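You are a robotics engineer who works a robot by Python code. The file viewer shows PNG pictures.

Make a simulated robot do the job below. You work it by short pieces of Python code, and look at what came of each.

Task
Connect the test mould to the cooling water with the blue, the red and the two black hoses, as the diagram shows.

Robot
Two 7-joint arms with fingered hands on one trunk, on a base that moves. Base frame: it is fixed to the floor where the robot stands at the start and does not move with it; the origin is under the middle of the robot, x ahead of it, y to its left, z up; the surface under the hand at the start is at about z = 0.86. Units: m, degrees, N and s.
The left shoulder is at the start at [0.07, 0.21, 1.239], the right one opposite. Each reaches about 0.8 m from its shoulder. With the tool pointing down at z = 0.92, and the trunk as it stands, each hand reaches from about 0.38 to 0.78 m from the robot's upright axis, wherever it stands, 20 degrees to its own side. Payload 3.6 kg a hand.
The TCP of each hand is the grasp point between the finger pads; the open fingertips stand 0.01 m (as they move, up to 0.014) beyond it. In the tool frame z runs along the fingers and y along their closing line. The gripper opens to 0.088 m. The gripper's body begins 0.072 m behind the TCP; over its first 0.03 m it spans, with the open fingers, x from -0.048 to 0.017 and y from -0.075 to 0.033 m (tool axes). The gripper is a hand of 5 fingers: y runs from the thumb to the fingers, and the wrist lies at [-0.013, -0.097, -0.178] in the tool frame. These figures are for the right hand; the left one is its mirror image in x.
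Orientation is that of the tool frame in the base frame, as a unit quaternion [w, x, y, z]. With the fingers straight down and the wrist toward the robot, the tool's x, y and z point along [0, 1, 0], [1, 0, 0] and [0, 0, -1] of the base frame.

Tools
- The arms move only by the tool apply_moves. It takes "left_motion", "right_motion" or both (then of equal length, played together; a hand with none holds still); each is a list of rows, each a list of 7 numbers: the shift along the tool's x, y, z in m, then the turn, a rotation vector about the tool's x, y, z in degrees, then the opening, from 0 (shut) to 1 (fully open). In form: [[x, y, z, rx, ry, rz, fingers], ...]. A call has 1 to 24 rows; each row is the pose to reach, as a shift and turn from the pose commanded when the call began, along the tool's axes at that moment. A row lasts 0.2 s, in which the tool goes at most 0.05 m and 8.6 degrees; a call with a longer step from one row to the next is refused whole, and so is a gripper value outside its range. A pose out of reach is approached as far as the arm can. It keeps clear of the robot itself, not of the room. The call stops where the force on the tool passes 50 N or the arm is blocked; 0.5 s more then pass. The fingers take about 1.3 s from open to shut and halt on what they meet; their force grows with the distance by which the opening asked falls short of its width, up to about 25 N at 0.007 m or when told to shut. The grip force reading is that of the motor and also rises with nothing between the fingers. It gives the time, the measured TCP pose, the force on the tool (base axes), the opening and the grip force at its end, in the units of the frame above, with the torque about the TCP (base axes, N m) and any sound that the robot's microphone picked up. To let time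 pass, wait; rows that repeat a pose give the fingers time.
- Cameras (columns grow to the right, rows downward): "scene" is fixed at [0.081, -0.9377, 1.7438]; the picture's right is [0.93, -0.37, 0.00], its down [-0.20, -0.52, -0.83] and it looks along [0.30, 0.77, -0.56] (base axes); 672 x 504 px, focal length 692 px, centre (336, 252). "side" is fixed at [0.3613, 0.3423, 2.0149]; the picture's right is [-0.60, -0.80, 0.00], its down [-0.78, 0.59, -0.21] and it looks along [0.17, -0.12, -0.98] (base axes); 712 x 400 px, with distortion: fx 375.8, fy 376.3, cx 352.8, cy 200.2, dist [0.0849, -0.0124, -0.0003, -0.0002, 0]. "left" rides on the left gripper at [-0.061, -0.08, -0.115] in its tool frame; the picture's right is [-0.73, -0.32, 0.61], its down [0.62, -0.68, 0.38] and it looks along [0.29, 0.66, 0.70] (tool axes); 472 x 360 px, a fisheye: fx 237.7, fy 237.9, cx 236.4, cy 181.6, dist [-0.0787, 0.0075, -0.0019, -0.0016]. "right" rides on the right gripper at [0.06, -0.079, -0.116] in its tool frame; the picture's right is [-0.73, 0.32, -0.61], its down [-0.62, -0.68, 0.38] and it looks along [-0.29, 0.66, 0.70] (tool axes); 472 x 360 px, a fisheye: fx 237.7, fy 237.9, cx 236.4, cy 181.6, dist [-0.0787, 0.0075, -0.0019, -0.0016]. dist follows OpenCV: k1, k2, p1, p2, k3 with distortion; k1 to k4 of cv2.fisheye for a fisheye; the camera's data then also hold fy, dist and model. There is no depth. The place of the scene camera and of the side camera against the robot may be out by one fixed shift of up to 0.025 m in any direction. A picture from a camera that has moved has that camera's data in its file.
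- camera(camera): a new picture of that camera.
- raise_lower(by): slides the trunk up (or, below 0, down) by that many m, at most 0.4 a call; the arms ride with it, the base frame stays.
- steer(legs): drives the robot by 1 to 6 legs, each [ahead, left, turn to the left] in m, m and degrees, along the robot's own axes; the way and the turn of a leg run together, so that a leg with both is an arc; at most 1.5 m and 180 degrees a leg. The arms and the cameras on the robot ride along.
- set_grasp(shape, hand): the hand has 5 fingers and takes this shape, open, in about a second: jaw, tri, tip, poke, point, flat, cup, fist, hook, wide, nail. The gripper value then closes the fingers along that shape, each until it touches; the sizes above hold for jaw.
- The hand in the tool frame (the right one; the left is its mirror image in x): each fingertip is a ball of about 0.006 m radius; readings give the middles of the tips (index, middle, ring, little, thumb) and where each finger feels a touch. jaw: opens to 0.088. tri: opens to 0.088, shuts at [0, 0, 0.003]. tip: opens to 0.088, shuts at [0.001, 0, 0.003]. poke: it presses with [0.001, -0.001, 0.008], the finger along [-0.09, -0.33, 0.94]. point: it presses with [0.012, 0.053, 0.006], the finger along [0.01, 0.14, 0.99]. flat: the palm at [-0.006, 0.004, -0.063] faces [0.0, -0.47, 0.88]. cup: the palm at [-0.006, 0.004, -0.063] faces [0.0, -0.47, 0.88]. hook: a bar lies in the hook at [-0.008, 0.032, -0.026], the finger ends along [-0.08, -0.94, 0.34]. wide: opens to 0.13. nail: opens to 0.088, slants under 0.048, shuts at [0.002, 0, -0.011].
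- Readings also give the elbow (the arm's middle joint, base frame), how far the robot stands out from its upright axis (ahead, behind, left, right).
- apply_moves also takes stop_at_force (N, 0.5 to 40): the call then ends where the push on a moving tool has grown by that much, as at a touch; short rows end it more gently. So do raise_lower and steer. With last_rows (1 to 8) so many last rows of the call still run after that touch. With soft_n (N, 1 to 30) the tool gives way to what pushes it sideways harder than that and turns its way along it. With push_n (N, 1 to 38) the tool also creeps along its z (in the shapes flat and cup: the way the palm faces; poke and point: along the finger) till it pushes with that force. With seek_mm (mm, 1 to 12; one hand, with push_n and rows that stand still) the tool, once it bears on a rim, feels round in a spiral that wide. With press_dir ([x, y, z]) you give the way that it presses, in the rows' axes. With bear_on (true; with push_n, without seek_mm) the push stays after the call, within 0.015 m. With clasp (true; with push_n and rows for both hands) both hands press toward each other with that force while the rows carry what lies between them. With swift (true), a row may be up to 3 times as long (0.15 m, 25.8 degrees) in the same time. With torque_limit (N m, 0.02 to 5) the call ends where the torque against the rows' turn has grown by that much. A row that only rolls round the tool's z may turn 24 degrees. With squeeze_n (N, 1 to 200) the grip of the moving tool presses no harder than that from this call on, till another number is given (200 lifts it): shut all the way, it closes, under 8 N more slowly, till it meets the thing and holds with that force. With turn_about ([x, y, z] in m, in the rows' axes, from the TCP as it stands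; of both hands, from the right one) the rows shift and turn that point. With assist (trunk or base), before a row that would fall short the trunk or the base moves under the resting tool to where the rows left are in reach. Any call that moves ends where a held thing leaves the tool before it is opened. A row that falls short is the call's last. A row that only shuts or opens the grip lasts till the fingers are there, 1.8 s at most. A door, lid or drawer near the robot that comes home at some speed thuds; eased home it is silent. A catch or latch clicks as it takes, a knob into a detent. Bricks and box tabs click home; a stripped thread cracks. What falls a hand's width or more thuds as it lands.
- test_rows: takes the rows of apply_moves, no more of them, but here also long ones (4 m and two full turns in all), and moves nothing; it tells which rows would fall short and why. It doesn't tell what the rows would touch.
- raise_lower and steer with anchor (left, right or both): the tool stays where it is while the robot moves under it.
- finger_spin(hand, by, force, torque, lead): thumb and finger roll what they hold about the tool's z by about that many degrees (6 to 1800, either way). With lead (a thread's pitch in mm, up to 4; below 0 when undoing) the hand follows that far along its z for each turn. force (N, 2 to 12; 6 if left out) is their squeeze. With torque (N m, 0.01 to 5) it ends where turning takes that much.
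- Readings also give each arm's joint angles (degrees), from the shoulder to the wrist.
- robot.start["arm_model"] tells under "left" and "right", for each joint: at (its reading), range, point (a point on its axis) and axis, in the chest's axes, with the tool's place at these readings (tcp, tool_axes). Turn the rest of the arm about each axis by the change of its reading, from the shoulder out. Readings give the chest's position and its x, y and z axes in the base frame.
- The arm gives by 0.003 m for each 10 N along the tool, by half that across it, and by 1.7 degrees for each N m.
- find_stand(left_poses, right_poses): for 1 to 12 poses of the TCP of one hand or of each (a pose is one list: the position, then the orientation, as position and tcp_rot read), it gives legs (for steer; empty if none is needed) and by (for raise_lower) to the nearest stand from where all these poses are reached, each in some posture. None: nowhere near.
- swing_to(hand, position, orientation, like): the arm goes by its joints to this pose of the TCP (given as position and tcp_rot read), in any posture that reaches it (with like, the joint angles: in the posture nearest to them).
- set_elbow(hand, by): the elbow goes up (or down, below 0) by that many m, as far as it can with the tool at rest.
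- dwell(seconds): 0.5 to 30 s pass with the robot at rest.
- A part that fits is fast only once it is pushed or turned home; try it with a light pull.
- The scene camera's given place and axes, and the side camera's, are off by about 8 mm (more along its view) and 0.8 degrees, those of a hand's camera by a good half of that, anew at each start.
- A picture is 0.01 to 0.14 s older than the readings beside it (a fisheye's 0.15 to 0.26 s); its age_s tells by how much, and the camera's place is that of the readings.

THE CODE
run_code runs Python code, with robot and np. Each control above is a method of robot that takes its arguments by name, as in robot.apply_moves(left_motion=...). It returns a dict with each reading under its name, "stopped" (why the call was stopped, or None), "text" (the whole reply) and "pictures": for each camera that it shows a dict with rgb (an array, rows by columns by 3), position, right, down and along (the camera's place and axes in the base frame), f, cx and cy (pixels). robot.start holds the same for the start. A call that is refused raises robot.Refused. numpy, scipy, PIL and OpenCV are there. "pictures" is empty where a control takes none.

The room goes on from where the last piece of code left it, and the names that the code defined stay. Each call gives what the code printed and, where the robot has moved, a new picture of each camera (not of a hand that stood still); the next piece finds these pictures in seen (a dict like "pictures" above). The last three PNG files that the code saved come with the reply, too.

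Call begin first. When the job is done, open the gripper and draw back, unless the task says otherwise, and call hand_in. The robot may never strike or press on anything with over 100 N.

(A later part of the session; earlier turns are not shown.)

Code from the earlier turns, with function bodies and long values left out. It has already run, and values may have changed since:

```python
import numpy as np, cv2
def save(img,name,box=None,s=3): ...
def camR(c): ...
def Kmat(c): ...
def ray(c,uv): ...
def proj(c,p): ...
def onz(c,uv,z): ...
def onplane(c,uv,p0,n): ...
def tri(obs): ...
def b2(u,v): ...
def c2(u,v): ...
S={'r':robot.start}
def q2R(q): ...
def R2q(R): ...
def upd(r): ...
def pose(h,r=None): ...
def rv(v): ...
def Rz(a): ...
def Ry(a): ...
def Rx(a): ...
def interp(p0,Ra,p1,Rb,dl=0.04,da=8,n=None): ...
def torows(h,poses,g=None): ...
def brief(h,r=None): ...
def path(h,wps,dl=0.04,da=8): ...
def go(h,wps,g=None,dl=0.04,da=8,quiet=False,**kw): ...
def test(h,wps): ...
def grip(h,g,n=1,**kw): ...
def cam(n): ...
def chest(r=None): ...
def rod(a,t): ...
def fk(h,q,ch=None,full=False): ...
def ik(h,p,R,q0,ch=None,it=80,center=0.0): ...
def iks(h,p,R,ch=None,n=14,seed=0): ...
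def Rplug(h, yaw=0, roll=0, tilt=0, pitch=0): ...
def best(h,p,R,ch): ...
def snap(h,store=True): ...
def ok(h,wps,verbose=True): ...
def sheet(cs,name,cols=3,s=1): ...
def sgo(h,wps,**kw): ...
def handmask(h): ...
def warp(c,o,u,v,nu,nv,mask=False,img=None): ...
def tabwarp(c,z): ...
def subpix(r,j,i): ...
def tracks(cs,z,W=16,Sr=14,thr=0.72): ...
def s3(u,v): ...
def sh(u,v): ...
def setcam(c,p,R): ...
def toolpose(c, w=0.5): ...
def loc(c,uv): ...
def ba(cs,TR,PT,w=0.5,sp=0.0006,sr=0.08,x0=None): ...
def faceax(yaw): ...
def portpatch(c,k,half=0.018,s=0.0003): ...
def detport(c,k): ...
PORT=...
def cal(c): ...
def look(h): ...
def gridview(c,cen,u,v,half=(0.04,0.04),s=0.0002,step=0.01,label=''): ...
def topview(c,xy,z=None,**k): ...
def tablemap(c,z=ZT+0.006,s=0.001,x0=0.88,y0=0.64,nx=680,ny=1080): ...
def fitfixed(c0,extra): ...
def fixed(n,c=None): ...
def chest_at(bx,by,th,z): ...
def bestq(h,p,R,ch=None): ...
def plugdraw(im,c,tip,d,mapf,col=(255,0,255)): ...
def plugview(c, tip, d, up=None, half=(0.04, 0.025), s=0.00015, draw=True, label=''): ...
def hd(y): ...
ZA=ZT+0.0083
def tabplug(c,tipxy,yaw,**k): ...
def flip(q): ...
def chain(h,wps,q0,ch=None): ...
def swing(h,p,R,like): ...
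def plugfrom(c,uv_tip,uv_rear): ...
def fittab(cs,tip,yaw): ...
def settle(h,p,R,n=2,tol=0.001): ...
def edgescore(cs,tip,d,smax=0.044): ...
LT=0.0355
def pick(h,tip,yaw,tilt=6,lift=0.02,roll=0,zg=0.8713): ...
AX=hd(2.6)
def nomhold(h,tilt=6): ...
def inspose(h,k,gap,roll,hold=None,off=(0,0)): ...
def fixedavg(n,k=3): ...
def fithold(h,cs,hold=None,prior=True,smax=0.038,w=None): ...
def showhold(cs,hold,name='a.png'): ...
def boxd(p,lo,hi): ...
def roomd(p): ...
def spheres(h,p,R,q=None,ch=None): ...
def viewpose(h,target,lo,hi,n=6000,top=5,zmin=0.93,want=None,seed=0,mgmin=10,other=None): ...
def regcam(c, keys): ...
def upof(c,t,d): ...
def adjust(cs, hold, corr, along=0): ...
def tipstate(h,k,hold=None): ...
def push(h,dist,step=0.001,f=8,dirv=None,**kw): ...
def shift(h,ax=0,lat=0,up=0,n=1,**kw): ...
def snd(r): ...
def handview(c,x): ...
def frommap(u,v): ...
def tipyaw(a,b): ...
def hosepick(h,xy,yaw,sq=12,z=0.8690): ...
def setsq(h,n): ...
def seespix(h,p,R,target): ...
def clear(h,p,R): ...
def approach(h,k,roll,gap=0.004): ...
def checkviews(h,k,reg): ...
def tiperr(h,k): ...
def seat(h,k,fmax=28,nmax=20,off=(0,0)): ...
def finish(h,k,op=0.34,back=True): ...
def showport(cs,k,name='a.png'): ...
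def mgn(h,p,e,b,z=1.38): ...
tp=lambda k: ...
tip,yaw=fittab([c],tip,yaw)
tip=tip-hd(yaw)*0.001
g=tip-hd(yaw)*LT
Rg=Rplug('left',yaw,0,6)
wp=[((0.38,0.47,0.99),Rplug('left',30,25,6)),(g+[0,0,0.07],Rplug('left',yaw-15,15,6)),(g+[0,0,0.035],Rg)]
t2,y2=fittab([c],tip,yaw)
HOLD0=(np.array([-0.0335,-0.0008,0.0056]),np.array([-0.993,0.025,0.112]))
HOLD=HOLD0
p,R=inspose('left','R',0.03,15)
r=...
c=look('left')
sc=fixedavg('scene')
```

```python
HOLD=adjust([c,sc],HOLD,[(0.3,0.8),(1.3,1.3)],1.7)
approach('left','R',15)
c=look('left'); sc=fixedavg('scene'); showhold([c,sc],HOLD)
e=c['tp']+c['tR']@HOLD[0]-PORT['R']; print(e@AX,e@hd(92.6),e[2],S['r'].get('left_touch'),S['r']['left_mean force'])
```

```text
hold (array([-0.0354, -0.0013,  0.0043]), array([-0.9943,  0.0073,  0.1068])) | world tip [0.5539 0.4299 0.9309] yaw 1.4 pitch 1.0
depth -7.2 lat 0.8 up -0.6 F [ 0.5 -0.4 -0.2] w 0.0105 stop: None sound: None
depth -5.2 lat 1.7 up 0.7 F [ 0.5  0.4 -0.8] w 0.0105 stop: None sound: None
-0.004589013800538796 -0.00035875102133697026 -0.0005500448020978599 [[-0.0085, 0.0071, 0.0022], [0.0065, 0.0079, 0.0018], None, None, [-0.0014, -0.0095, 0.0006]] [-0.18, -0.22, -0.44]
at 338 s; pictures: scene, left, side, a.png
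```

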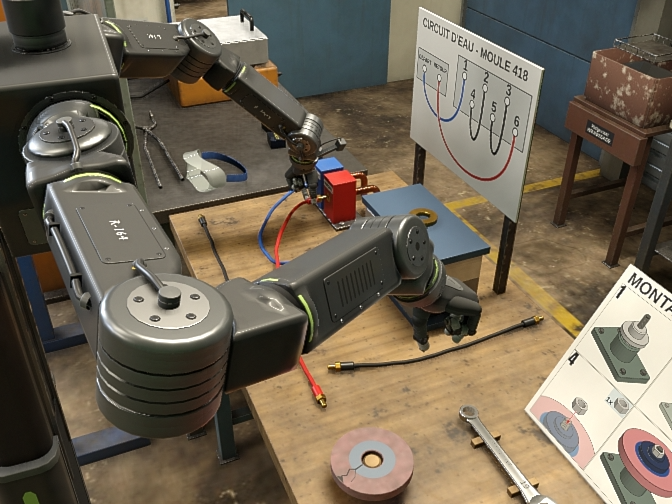

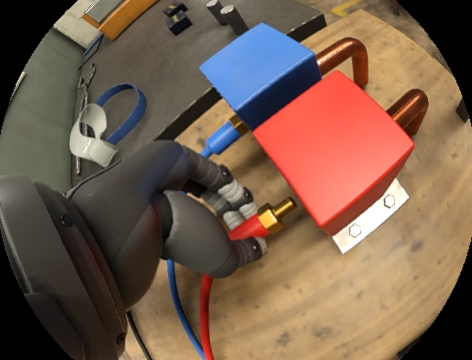

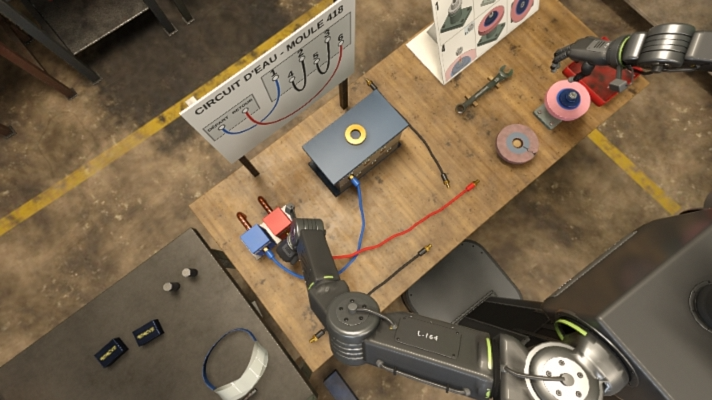

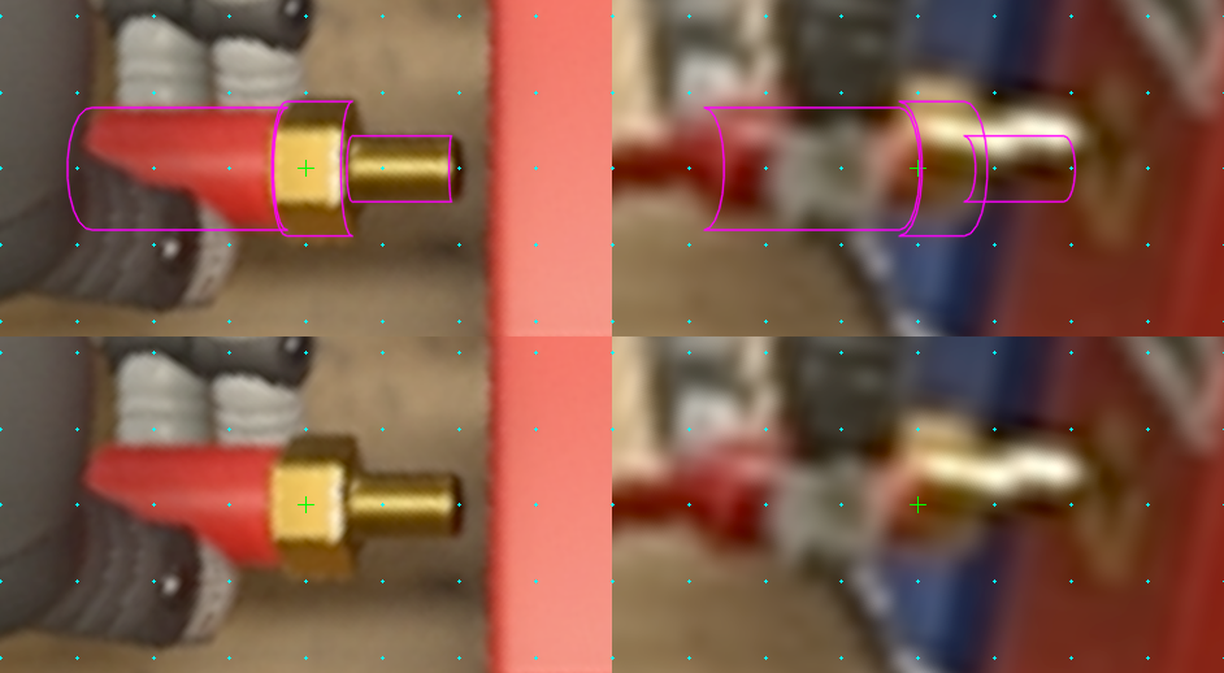

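```python
res=seat('left','R',off=(0,-0.4)); print(res)
if res:
    finish('left','R',op=0.30)
    c=look('left'); showport([c,fixedavg('scene')],'R')
```

```text
depth -2.5 lat 0.2 up -1.0 F [ 0.3 -0.1 -0.1] w 0.0105 stop: None sound: None
depth -1.4 lat 0.9 up 0.3 F [ 0.1 -0.3 -1. ] w 0.0105 stop: None sound: None
depth -0.1 lat -0.8 up -0.2 F [ 1.2  0.1 -1. ] w 0.0105 stop: None sound: None
depth 2.9 lat -0.0 up -0.9 F [0.1 0.3 0.1] w 0.0105 stop: None sound: None
depth 3.4 lat 1.1 up -0.3 F [-1.7 -0.1 -1.4] w 0.0105 stop: None sound: None
depth 6.9 lat -0.8 up -0.7 F [-3.5  0.2 -0.9] w 0.0096 stop: None sound: None
depth 7.6 lat 0.8 up 0.3 F [-6.1 -1.9 -0.1] w 0.0096 stop: None sound: None
depth 10.4 lat 0.7 up -1.1 F [-5.7 -0.8 -0.6] w 0.0096 stop: None sound: None
depth 10.2 lat 1.0 up 0.7 F [-6.4  0.3 -0.4] w 0.0098 stop: None sound: None
depth 13.7 lat -0.1 up -0.8 F [-11.4  -0.1  -0.3] w 0.0098 stop: None sound: None
depth 16.0 lat 0.9 up -0.4 F [-13.6   0.7  -1.2] w 0.0097 stop: None sound: None
depth 17.6 lat 0.2 up -2.2 F [-9.4  1.6 -3.4] w 0.0088 stop: None sound: None
depth 21.2 lat -0.9 up -1.5 F [-11.    1.   -5.1] w 0.0094 stop: None sound: None
   SOUND ['heard: snap']
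True
depth 18.1 lat -1.0 up 0.2 F [ 4.5  1.2 -5.5] w 0.0095 stop: None sound: None
pull held: True
left t 353.3 p [0.5652 0.4318 0.9303] F [-0.4, -0.2, -0.8] T [0.08, 0.03, 0.0] w 0.0261 gf 0.1 J [71.2, 39.9, -118.1, 50.5, -103.2, 53.3, -58.0] stop: None
at 356 s; pictures: scene, left, side, a.png
```

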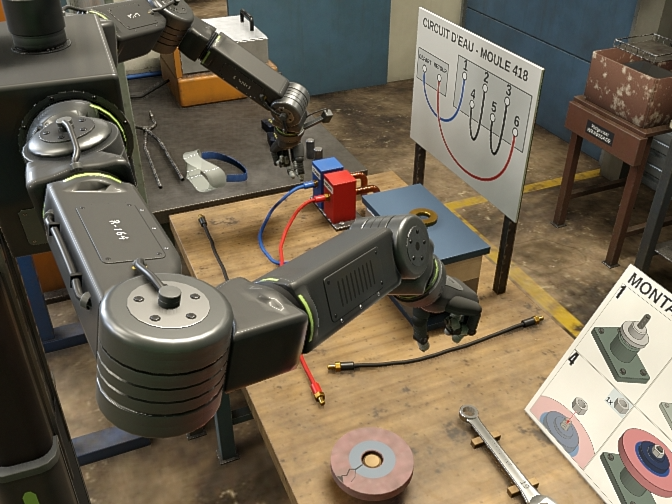

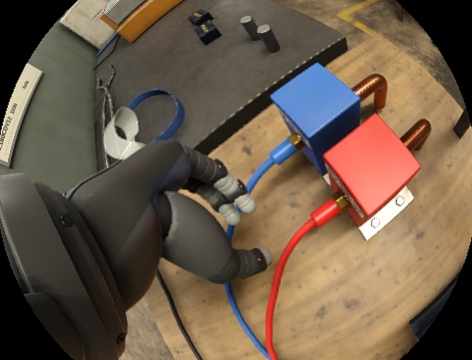

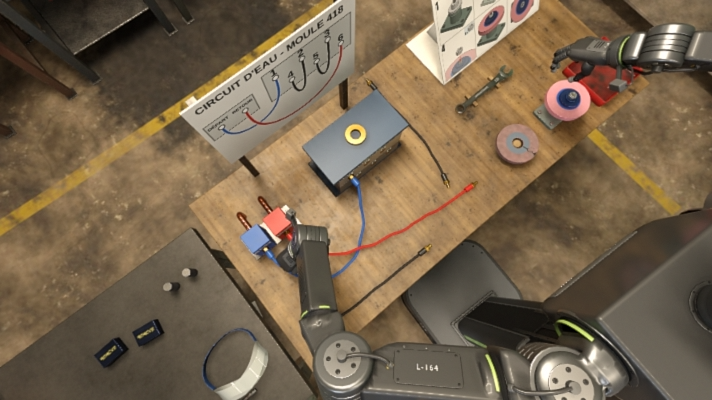

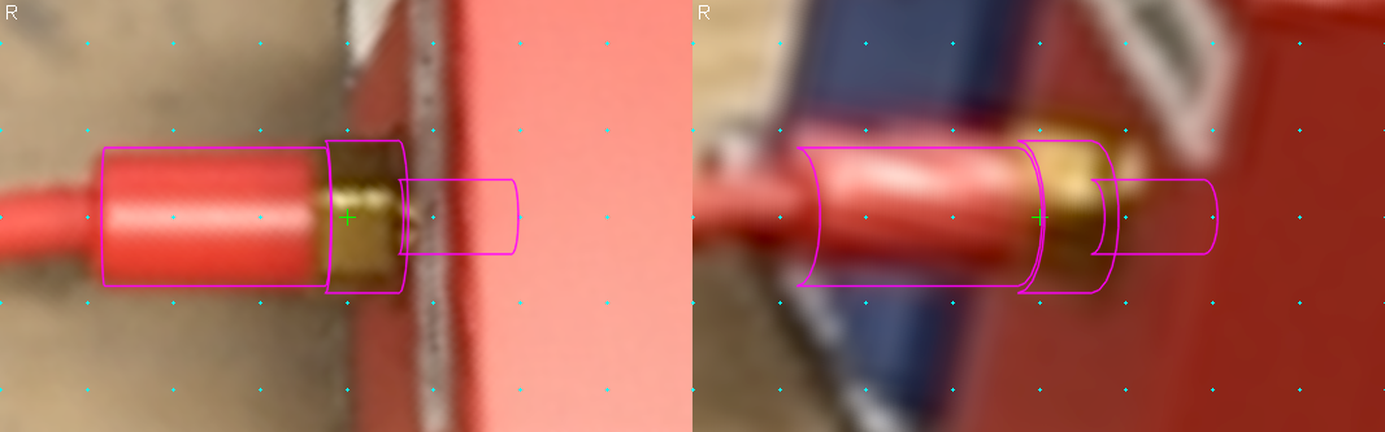

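```python
sgo('left',[((0.46,0.40,1.10),Rplug('left',-35,25,6))],quiet=True)
p,R=pose('left'); swing('left',p,R,flip(S['r']['left_joint angles']))
sd=fixed('side'); save(tablemap(sd),'b.png',None,1)
tip=np.array([0.375,-0.135,ZA]); yaw=-95; g=tip-hd(yaw)*LT; g[2]=0.8708
wp=[(g+[0,0,0.06],Rplug('left',yaw,0,6)),(g,Rplug('left',yaw,0,6)),(g+[0,0,0.03],Rplug('left',yaw,0,6)),((0.46,-0.02,0.93),Rplug('left',-50,28,6)),(PORT['6']-[0.07,0,0],Rplug('left',2.6,38,6)),(PORT['6']-[0.016,0,0],Rplug('left',2.6,38,6))]
for b in [(0.004,0,0),(0.004,-0.12,0)]:
  for z in (1.33,1.39):
    print(b,z); chain('left',wp,[70,20,-110,90,20,-55,100],chest_at(*b,z))
print(ok('left',[((0.44,0.1,1.05),Rplug('left',-90,5,6))]+wp))
```

```text
left t 361.0 p [0.4601 0.402  1.1001] F [0.1, 0.1, 0.1] T [0.0, 0.01, 0.01] w 0.0261 gf 0.0 J [93.0, 77.4, -111.6, 103.0, 74.1, -65.2, 88.2] stop: None
(0.004, 0, 0) 1.33
0 [ 0.3781 -0.0996  0.9308] 8 [  81.   -3. -127.  105.   32.  -73.  130.] [0.37 0.17 1.27]
1 [ 0.3781 -0.0996  0.8708] 8 [  66.    0. -123.   95.   21.  -73.  122.] [0.35 0.19 1.19]
2 [ 0.3781 -0.0996  0.9008] 7 [  72.   -0. -123.  100.   25.  -74.  125.] [0.36 0.18 1.22]
3 [ 0.46 -0.02  0.93] 11 [  83.   11. -119.   89.   71.  -61.  131.] [0.37 0.24 1.28]
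4 [0.5323 0.0425 0.9128] 11 [  76.   20. -110.   78.   76.  -60.  161.] [0.36 0.29 1.25]
5 [0.5863 0.0425 0.9128] 22 [  75.   13. -110.   60.   85.  -59.  148.] [0.36 0.25 1.24]
(0.004, 0, 0) 1.39
0 [ 0.3781 -0.0996  0.9308] 7 [  63.    2. -120.   95.   19.  -74.  119.] [0.34 0.19 1.24]
1 [ 0.3781 -0.0996  0.8708] 10 [  49.    3. -113.   83.    8.  -68.  111.] [0.3  0.2  1.18]
2 [ 0.3781 -0.0996  0.9008] 8 [  51.    5. -111.   90.   10.  -73.  109.] [0.31 0.21 1.19]
3 [ 0.46 -0.02  0.93] 9 [  71.   11. -115.   80.   63.  -61.  127.] [0.36 0.24 1.28]
4 [0.5323 0.0425 0.9128] 16 [  65.   17. -105.   67.   70.  -59.  156.] [0.34 0.27 1.26]
5 [0.5863 0.0425 0.9128] 24 [  65.    8. -103.   45.   79.  -57.  140.] [0.35 0.22 1.25]
(0.004, -0.12, 0) 1.33
0 [ 0.3781 -0.0996  0.9308] 6 [  75.   24. -124.  121.   16.  -75.  120.] [0.35 0.19 1.24]
1 [ 0.3781 -0.0996  0.8708] 8 [  61.   26. -118.  111.    7.  -71.  114.] [0.32 0.2  1.18]
2 [ 0.3781 -0.0996  0.9008] 7 [  64.   27. -116.  117.   10.  -74.  112.] [0.32 0.21 1.19]
3 [ 0.46 -0.02  0.93] 10 [  82.   33. -118.  101.   64.  -60.  123.] [0.34 0.23 1.28]
4 [0.5323 0.0425 0.9128] 22 [  76.   37. -111.   84.   77.  -57.  150.] [0.32 0.25 1.26]
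5 [0.5863 0.0425 0.9128] 24 [  76.   29. -110.   67.   86.  -57.  138.] [0.34 0.21 1.25]
(0.004, -0.12, 0) 1.39
0 [ 0.3781 -0.0996  0.9308] 9 [  53.   29. -109.  111.    5.  -72.  106.] [0.29 0.21 1.21]
1 [ 0.3781 -0.0996  0.8708] 13 [  42.   27. -104.   99.   -2.  -64.  103.] [0.26 0.2  1.17]
2 [ 0.3781 -0.0996  0.9008] 13 [  43.   29. -100.  106.   -0.  -68.   99.] [0.26 0.21 1.18]
3 [ 0.46 -0.02  0.93] 12 [  68.   32. -109.   92.   56.  -60.  118.] [0.32 0.23 1.28]
4 [0.5323 0.0425 0.9128] 23 [  65.   33. -105.   74.   72.  -54.  146.] [0.32 0.23 1.27]
5 [0.5863 0.0425 0.9128] 27 [  66.   24. -103.   55.   81.  -54.  132.] [0.33 0.19 1.27]
True
at 361 s; pictures: scene, left, side, b.png
```

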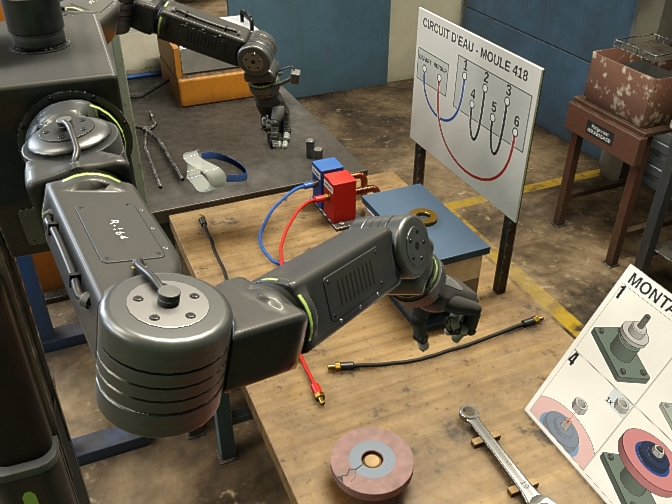

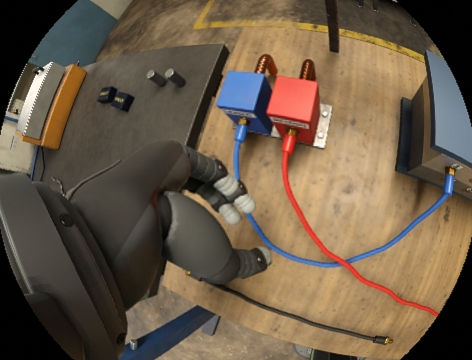

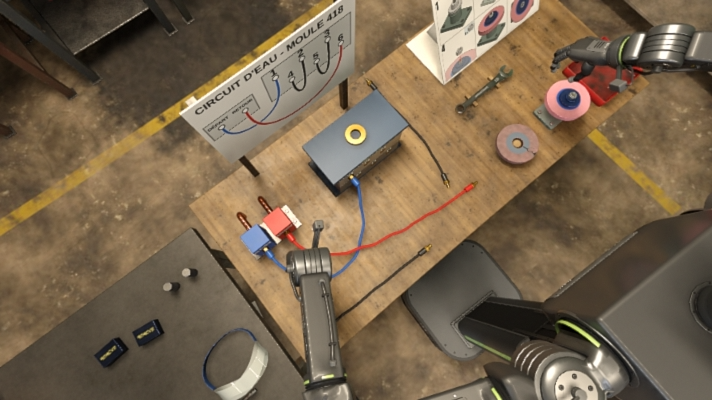

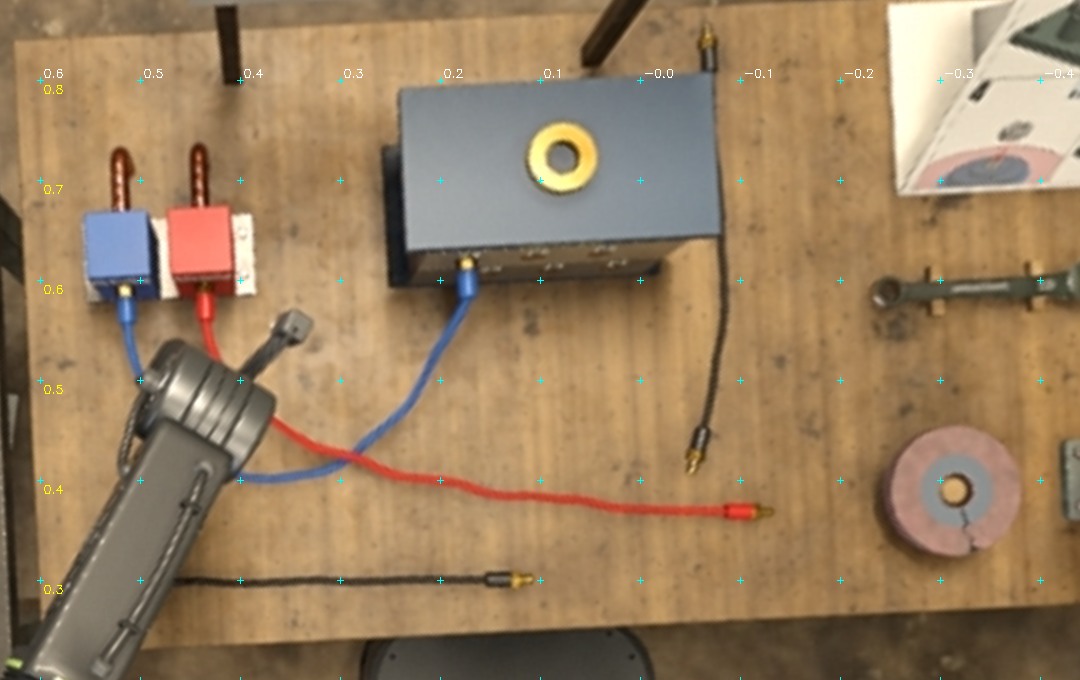

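```python
tip,yaw=tipyaw((774,512),(725,512)); print(tip,yaw)
g=tip-hd(yaw)*LT; g[2]=0.8708; Rg=Rplug('left',yaw,0,6)
sgo('left',[((0.46,0.25,1.10),Rplug('left',-70,15,6)),((0.43,0.05,1.04),Rplug('left',-95,5,6)),(g+[0,0.02,0.07],Rg),(g+[0,0,0.04],Rg)],g=0.36)
c=look('left'); t2,y2=fittab([c],tip,yaw); sheet([tabplug(c,tip,yaw),tabplug(c,t2,y2)],'a.png',2,1.3)
```

```text
[ 0.368  -0.134   0.8688] -90.0
left t 365.7 p [ 0.3704 -0.1008  0.9107] F [0.2, 0.0, -0.5] T [0.0, 0.02, 0.01] w 0.0306 gf 0.2 J [55.5, 1.1, -116.8, 89.5, 14.1, -76.3, 119.3] stop: None
   err 0.0033 0.34
plug [ 0.3685 -0.1332  0.8688] -90.2 score 678
at 366 s; pictures: scene, left, side, a.png
```

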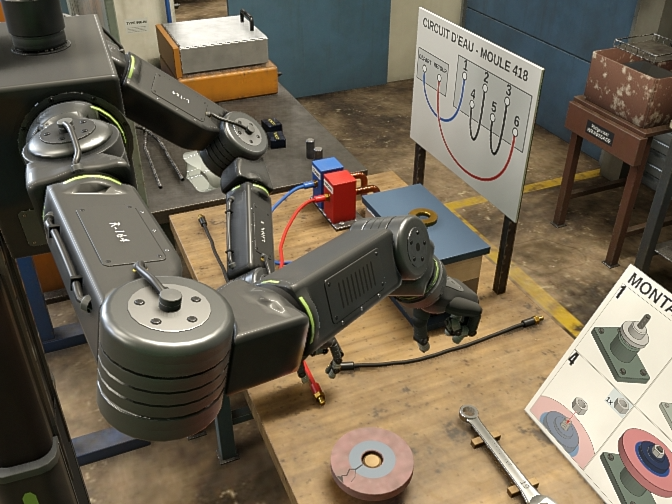

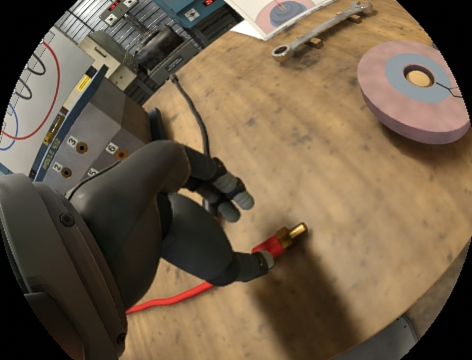

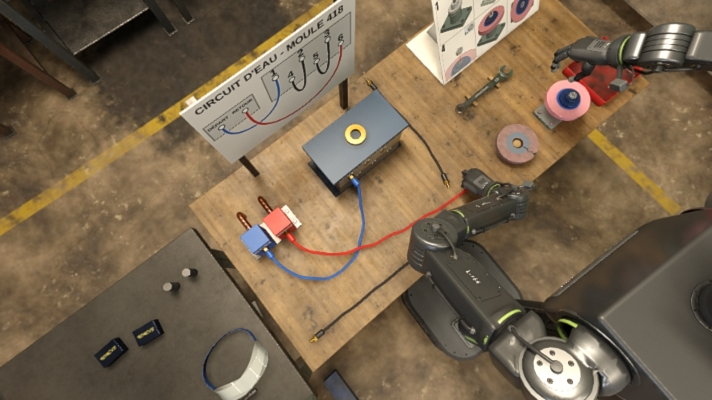

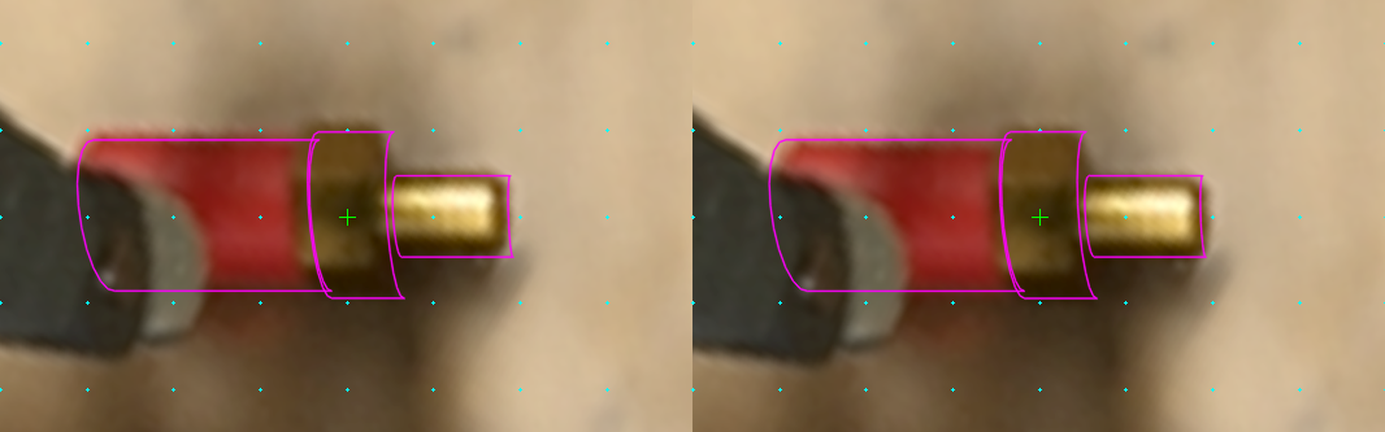

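```python
LT=0.036
def hold0(h,tilt):
    s=1 if h=='right' else -1; d=np.array([s*np.cos(np.radians(tilt)),0.015,np.sin(np.radians(tilt+0.3))]); d/=np.linalg.norm(d)
    return np.array([0,-0.0014,0.0018])+d*(LT-0.001),d
setsq('left',18)
r=pick('left',t2,y2,tilt=10,lift=0.025,zg=0.8712)
HOLD=hold0('left',10)
p,R=inspose('left','6',0.035,38)
r=sgo('left',[((0.40,-0.06,0.925),Rplug('left',-80,12,10)),((0.46,0.01,0.93),Rplug('left',-45,30,10)),(p,R)],dl=0.02,da=6); print(r.get('left_touch'))
tg=PORT['6']-[0.03,0,0]
for p_,e_ in [((0.485,-0.10,0.925),(62,42,22)),((0.50,-0.11,0.925),(62,48,22)),((0.50,-0.12,0.925),(55,55,22))]:
    p_=np.array(p_); R_=Rplug('right',*e_); print(p_,e_,seespix('right',p_,R_,tg),clear('right',p_,R_),ok('right',[((0.47,-0.22,1.04),Rplug('right',80,20,8)),(p_,R_)],False))
```

```text
left t 371.4 p [ 0.369  -0.0976  0.8713] F [0.6, -0.3, 0.6] T [0.0, 0.02, -0.04] w 0.0111 gf 18.0 J [50.4, 2.4, -117.8, 83.4, 6.5, -68.0, 122.7] stop: None
[[-0.0072, 0.007, 0.0047], [0.0065, 0.0089, 0.0025], None, None, [-0.0004, -0.0079, 0.0038]]
left t 372.7 p [ 0.3682 -0.0971  0.896 ] F [-0.5, 0.7, -0.2] T [-0.04, 0.01, 0.0] w 0.0107 gf 17.6 J [52.4, 4.2, -116.1, 89.2, 7.9, -71.6, 121.2] stop: None
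   err 0.0010 0.00
[[-0.0071, 0.0073, 0.0041], [0.0081, 0.0067, 0.0018], None, None, [-0.0011, -0.0078, 0.0026]]
left t 376.9 p [0.533  0.0409 0.9137] F [-0.6, -0.1, -0.8] T [0.03, -0.01, -0.01] w 0.0105 gf 17.8 J [50.8, 18.5, -83.2, 70.0, 48.9, -66.6, 155.5] stop: None
   err 0.0013 0.45
[[-0.0075, 0.0074, 0.0042], [0.0064, 0.007, 0.0025], None, None, [-0.0002, -0.0093, 0.0028]]
[ 0.485 -0.1    0.925] (62, 42, 22) (array([ 72., 121.]), np.True_, np.float64(0.224), array([ 0.24,  0.65, -0.72])) (np.float64(0.04), np.float64(0.09)) True
[ 0.5   -0.11   0.925] (62, 48, 22) (array([ 65., 137.]), np.True_, np.float64(0.227), array([ 0.11,  0.72, -0.69])) (np.float64(0.04), np.float64(0.105)) True
[ 0.5   -0.12   0.925] (55, 55, 22) (array([ 57., 159.]), np.True_, np.float64(0.241), array([ 0.06,  0.78, -0.62])) (np.float64(0.038), np.float64(0.115)) True
at 377 s; pictures: scene, left, side
```

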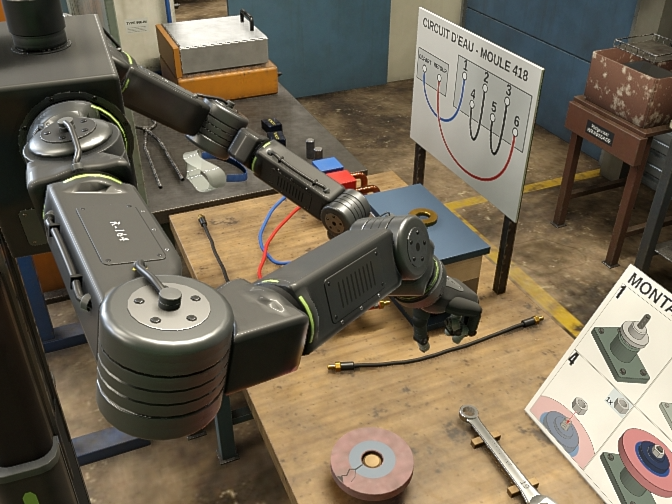

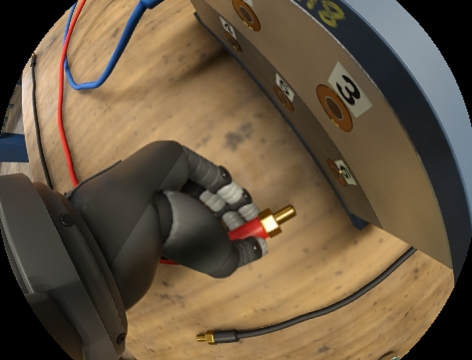

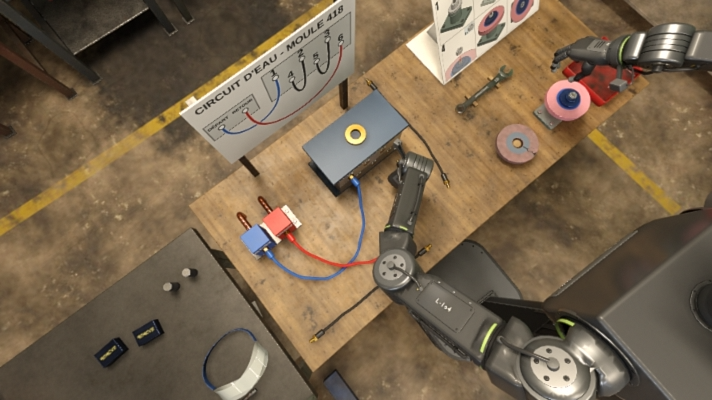

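```python
p_=np.array((0.50,-0.12,0.925)); R_=Rplug('right',55,55,22)
sgo('right',[((0.47,-0.22,1.04),Rplug('right',80,20,8)),(p_,R_)],dl=0.03)
c,cr=checkviews('left','6','56')
```

```text
right t 380.7 p [ 0.4998 -0.1177  0.9269] F [0.2, 0.3, 0.4] T [0.0, 0.03, 0.01] w 0.0321 gf 0.1 J [59.4, 32.8, -97.4, 64.4, -78.0, 48.1, -107.8] stop: None
   err 0.0030 0.28
 reg 5 0.42 [ 0.2049 -5.8679  3.3787]
 reg 6 0.59 [ 0.1385 -3.9652  2.1659]
tip-port: depth -33.7 lat -0.6 up 0.1 [[-0.0085, 0.0061, 0.004], [0.0062, 0.007, 0.0024], None, None, [-0.0007, -0.0091, 0.003]]
at 382 s; pictures: scene, right, side, a.png
```

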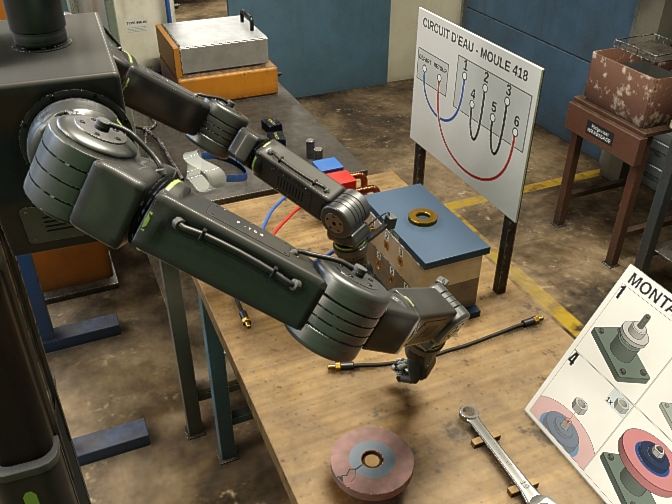

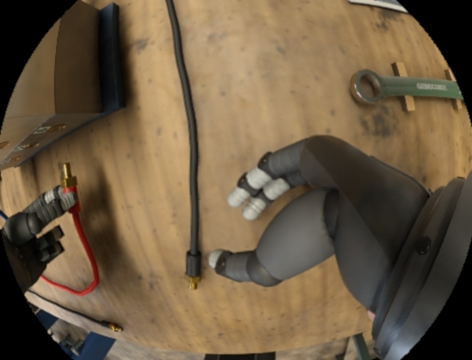

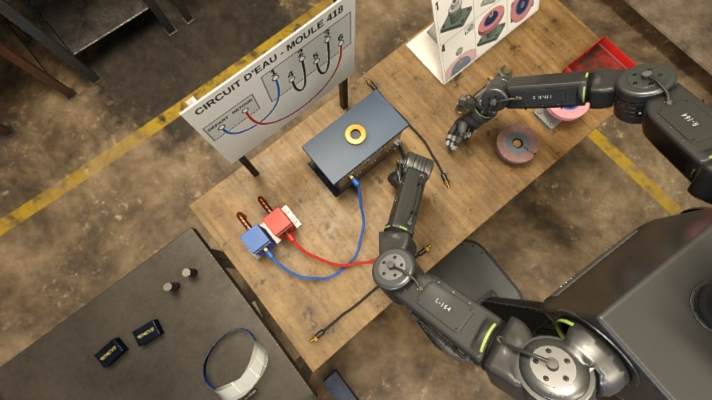

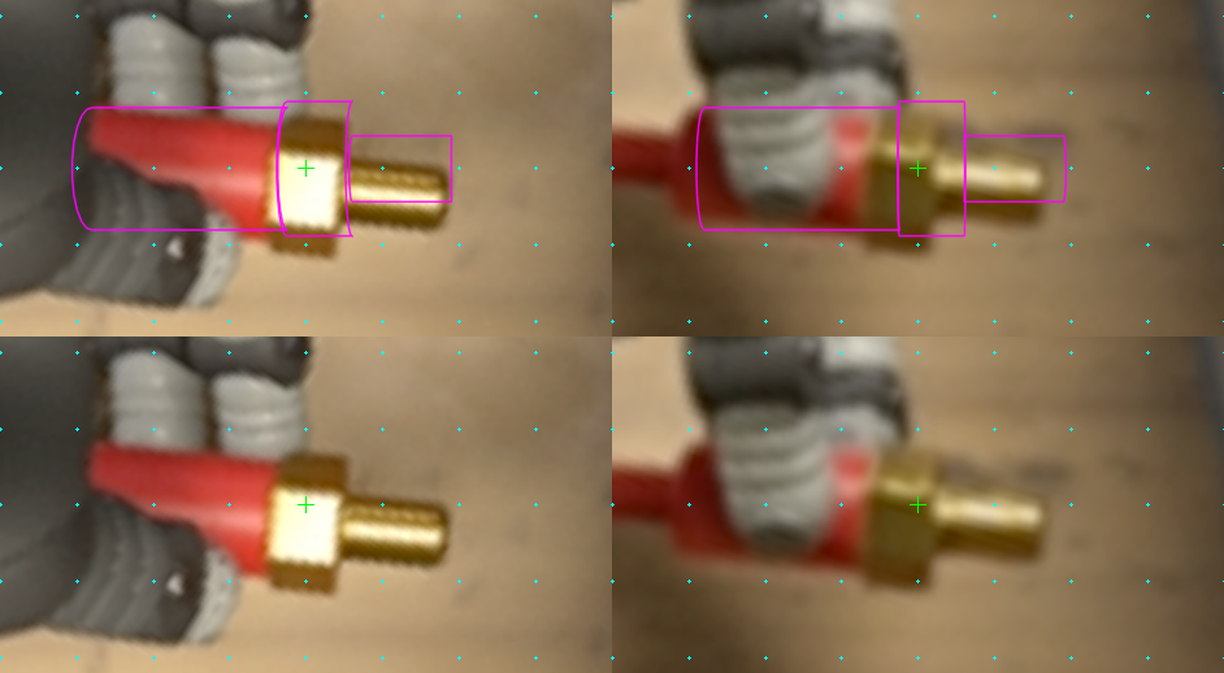

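```python
HOLD=adjust([c,cr],HOLD,[(-4.1,-0.4),(-3.2,0.2)],-1.0)
approach('left','6',38,gap=0.005)
c,cr=checkviews('left','6','')
```

```text
hold (array([-0.0329, -0.0038,  0.011 ]), array([-0.9646, -0.0431,  0.2601])) | world tip [0.5678 0.0361 0.9122] yaw -3.2 pitch -1.5
depth -9.2 lat 0.7 up -0.3 F [ 0.4 -0.3 -0.2] w 0.0094 stop: None sound: None
depth -4.5 lat 0.5 up 1.0 F [-0.3 -0.4 -0.3] w 0.0094 stop: None sound: None
tip-port: depth -5.4 lat 0.3 up 0.8 [[-0.0077, 0.006, 0.0042], [0.0067, 0.0072, 0.003], None, None, [-0.0008, -0.0091, 0.0029]]
at 386 s; pictures: scene, left, side, a.png
```

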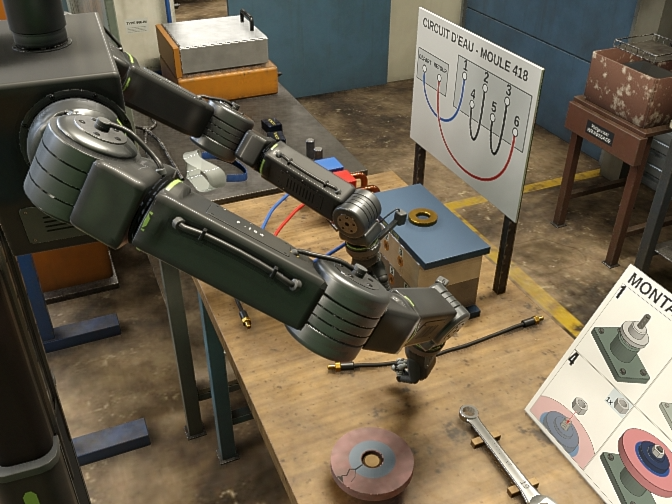

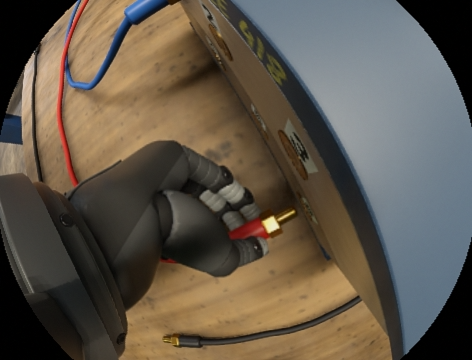

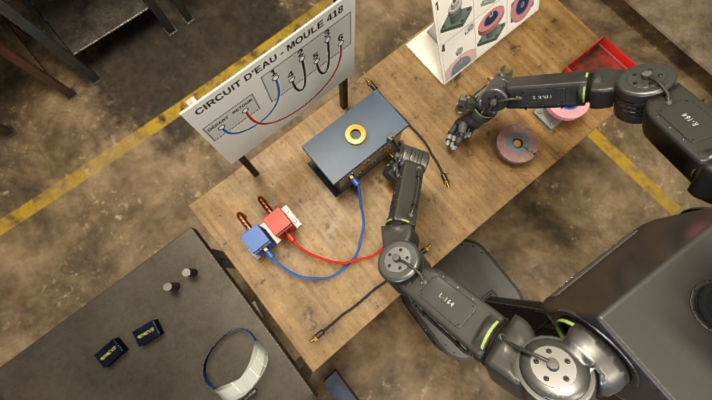

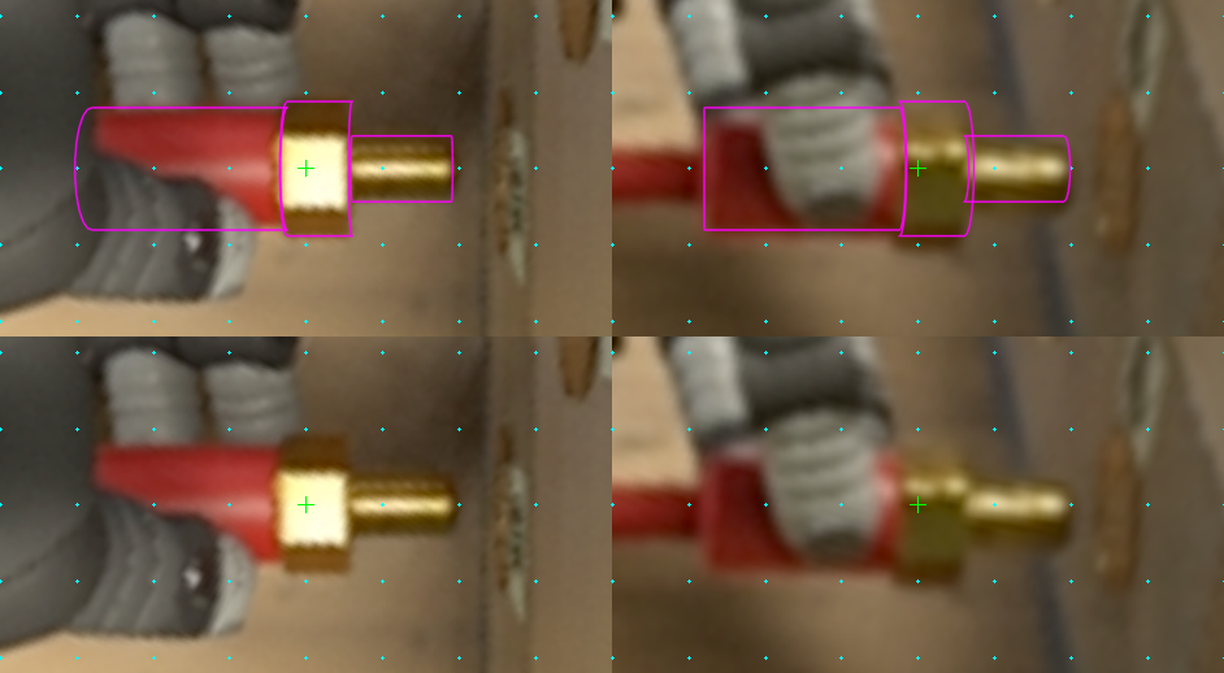

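```python
res=seat('left','6'); print(res)
c,cr=checkviews('left','6','')
if res:
    finish('left','6',op=0.32)
    c=look('left'); cr=look('right'); showport([c,cr],'6','b.png')
```

```text
depth -4.2 lat -0.7 up 0.9 F [-0.4  0.4 -0.9] w 0.0094 stop: None sound: None
depth -1.7 lat -0.9 up 0.4 F [-0.2 -0.1  0. ] w 0.0094 stop: None sound: None
depth 1.9 lat 1.4 up -0.2 F [-0.4  0.1 -0.1] w 0.0091 stop: None sound: None
depth 2.2 lat -1.0 up -1.2 F [-1.6  0.1 -0.5] w 0.0096 stop: None sound: None
depth 3.7 lat 0.2 up 0.6 F [-5.7  0.   0.1] w 0.0097 stop: None sound: None
depth 7.4 lat -0.5 up -0.3 F [-4.6  0.1  0.5] w 0.0086 stop: None sound: None
depth 7.0 lat 0.1 up 1.2 F [-7.9 -0.6  2.1] w 0.0092 stop: None sound: None
depth 7.4 lat -0.0 up 1.0 F [-12.8  -0.1   1.5] w 0.0097 stop: None sound: None
depth 9.3 lat 1.4 up -0.5 F [-15.6   3.    0.8] w 0.0089 stop: None sound: None
depth 17.0 lat -0.1 up 0.3 F [-5.   0.3  0.1] w 0.0066 stop: None sound: None
depth 17.6 lat -0.4 up -0.4 F [-5.7  1.4  1.7] w 0.0066 stop: None sound: None
depth 20.1 lat 0.9 up -1.1 F [-6.2  1.  -0.1] w 0.006 stop: None sound: None
depth 24.6 lat -1.2 up -0.8 F [-3.4 -0.2 -1.1] w 0.0056 stop: None sound: None
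too deep
False
tip-port: depth 24.1 lat -0.9 up -0.8 [None, [0.0066, 0.0149, 0.005], None, None, [0.0038, -0.0005, 0.0002]]
at 398 s; pictures: scene, left, side, a.png
```

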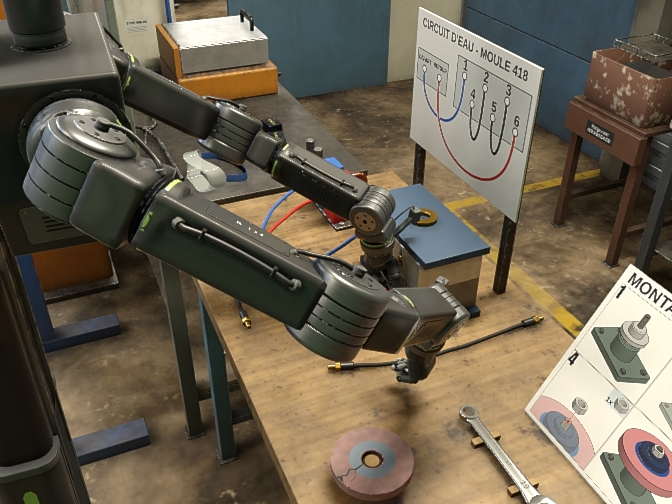

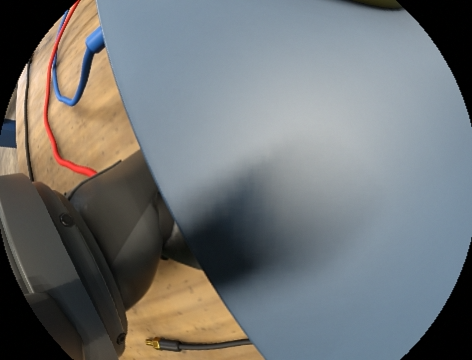

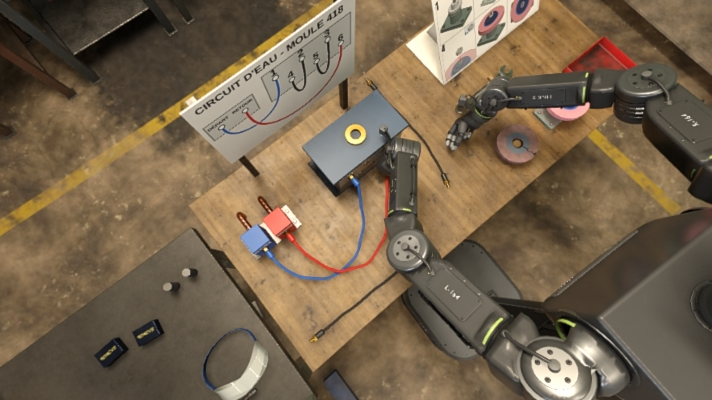

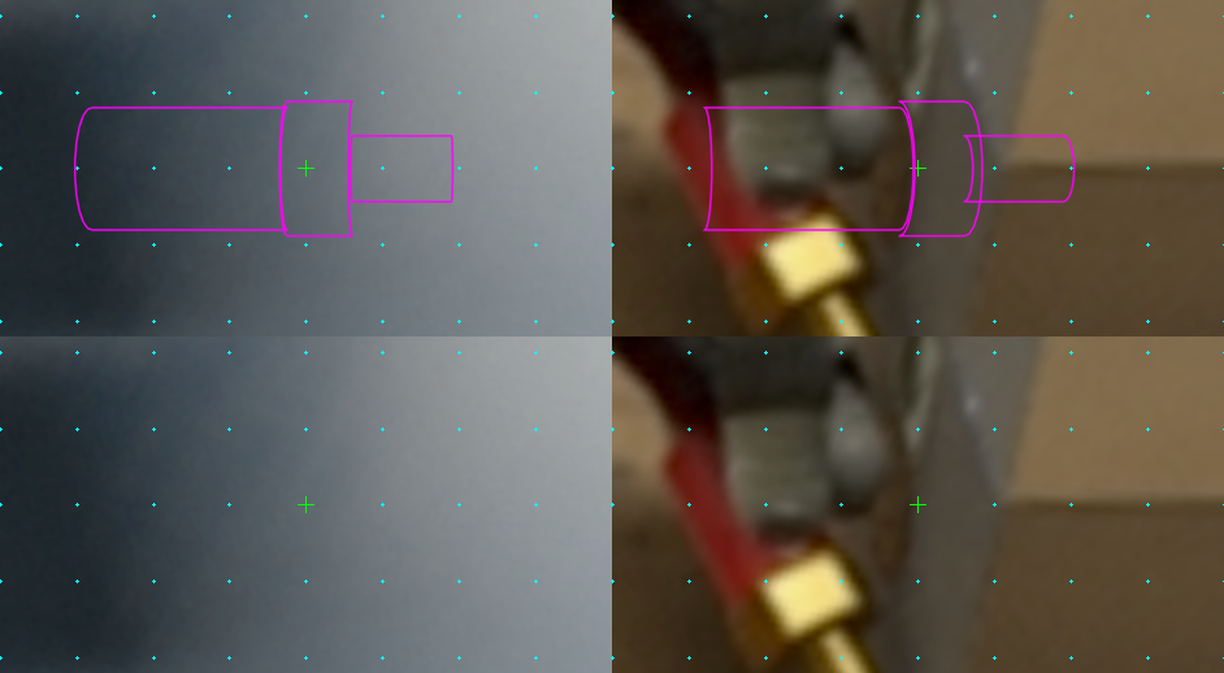

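```python
p,R=pose('left')
r=go('left',[(p-AX*0.06+[0,0,0.005],R)],dl=0.006); snd(r); print(r.get('left_touch'))
c=look('left'); cr=look('right')
sheet([c,cr],'a.png',2,1.5)
```

```text
left t 400.4 p [0.5324 0.0421 0.9188] F [-0.1, -0.1, -1.4] T [0.01, 0.0, -0.02] w 0.004 gf 11.2 J [50.1, 18.9, -82.7, 73.3, 44.7, -68.7, 164.4] stop: None
   err 0.0022 0.16
[None, [0.0081, 0.0131, 0.0053], None, None, [0.0016, -0.0019, 0.002]]
at 401 s; pictures: scene, left, side, a.png
```

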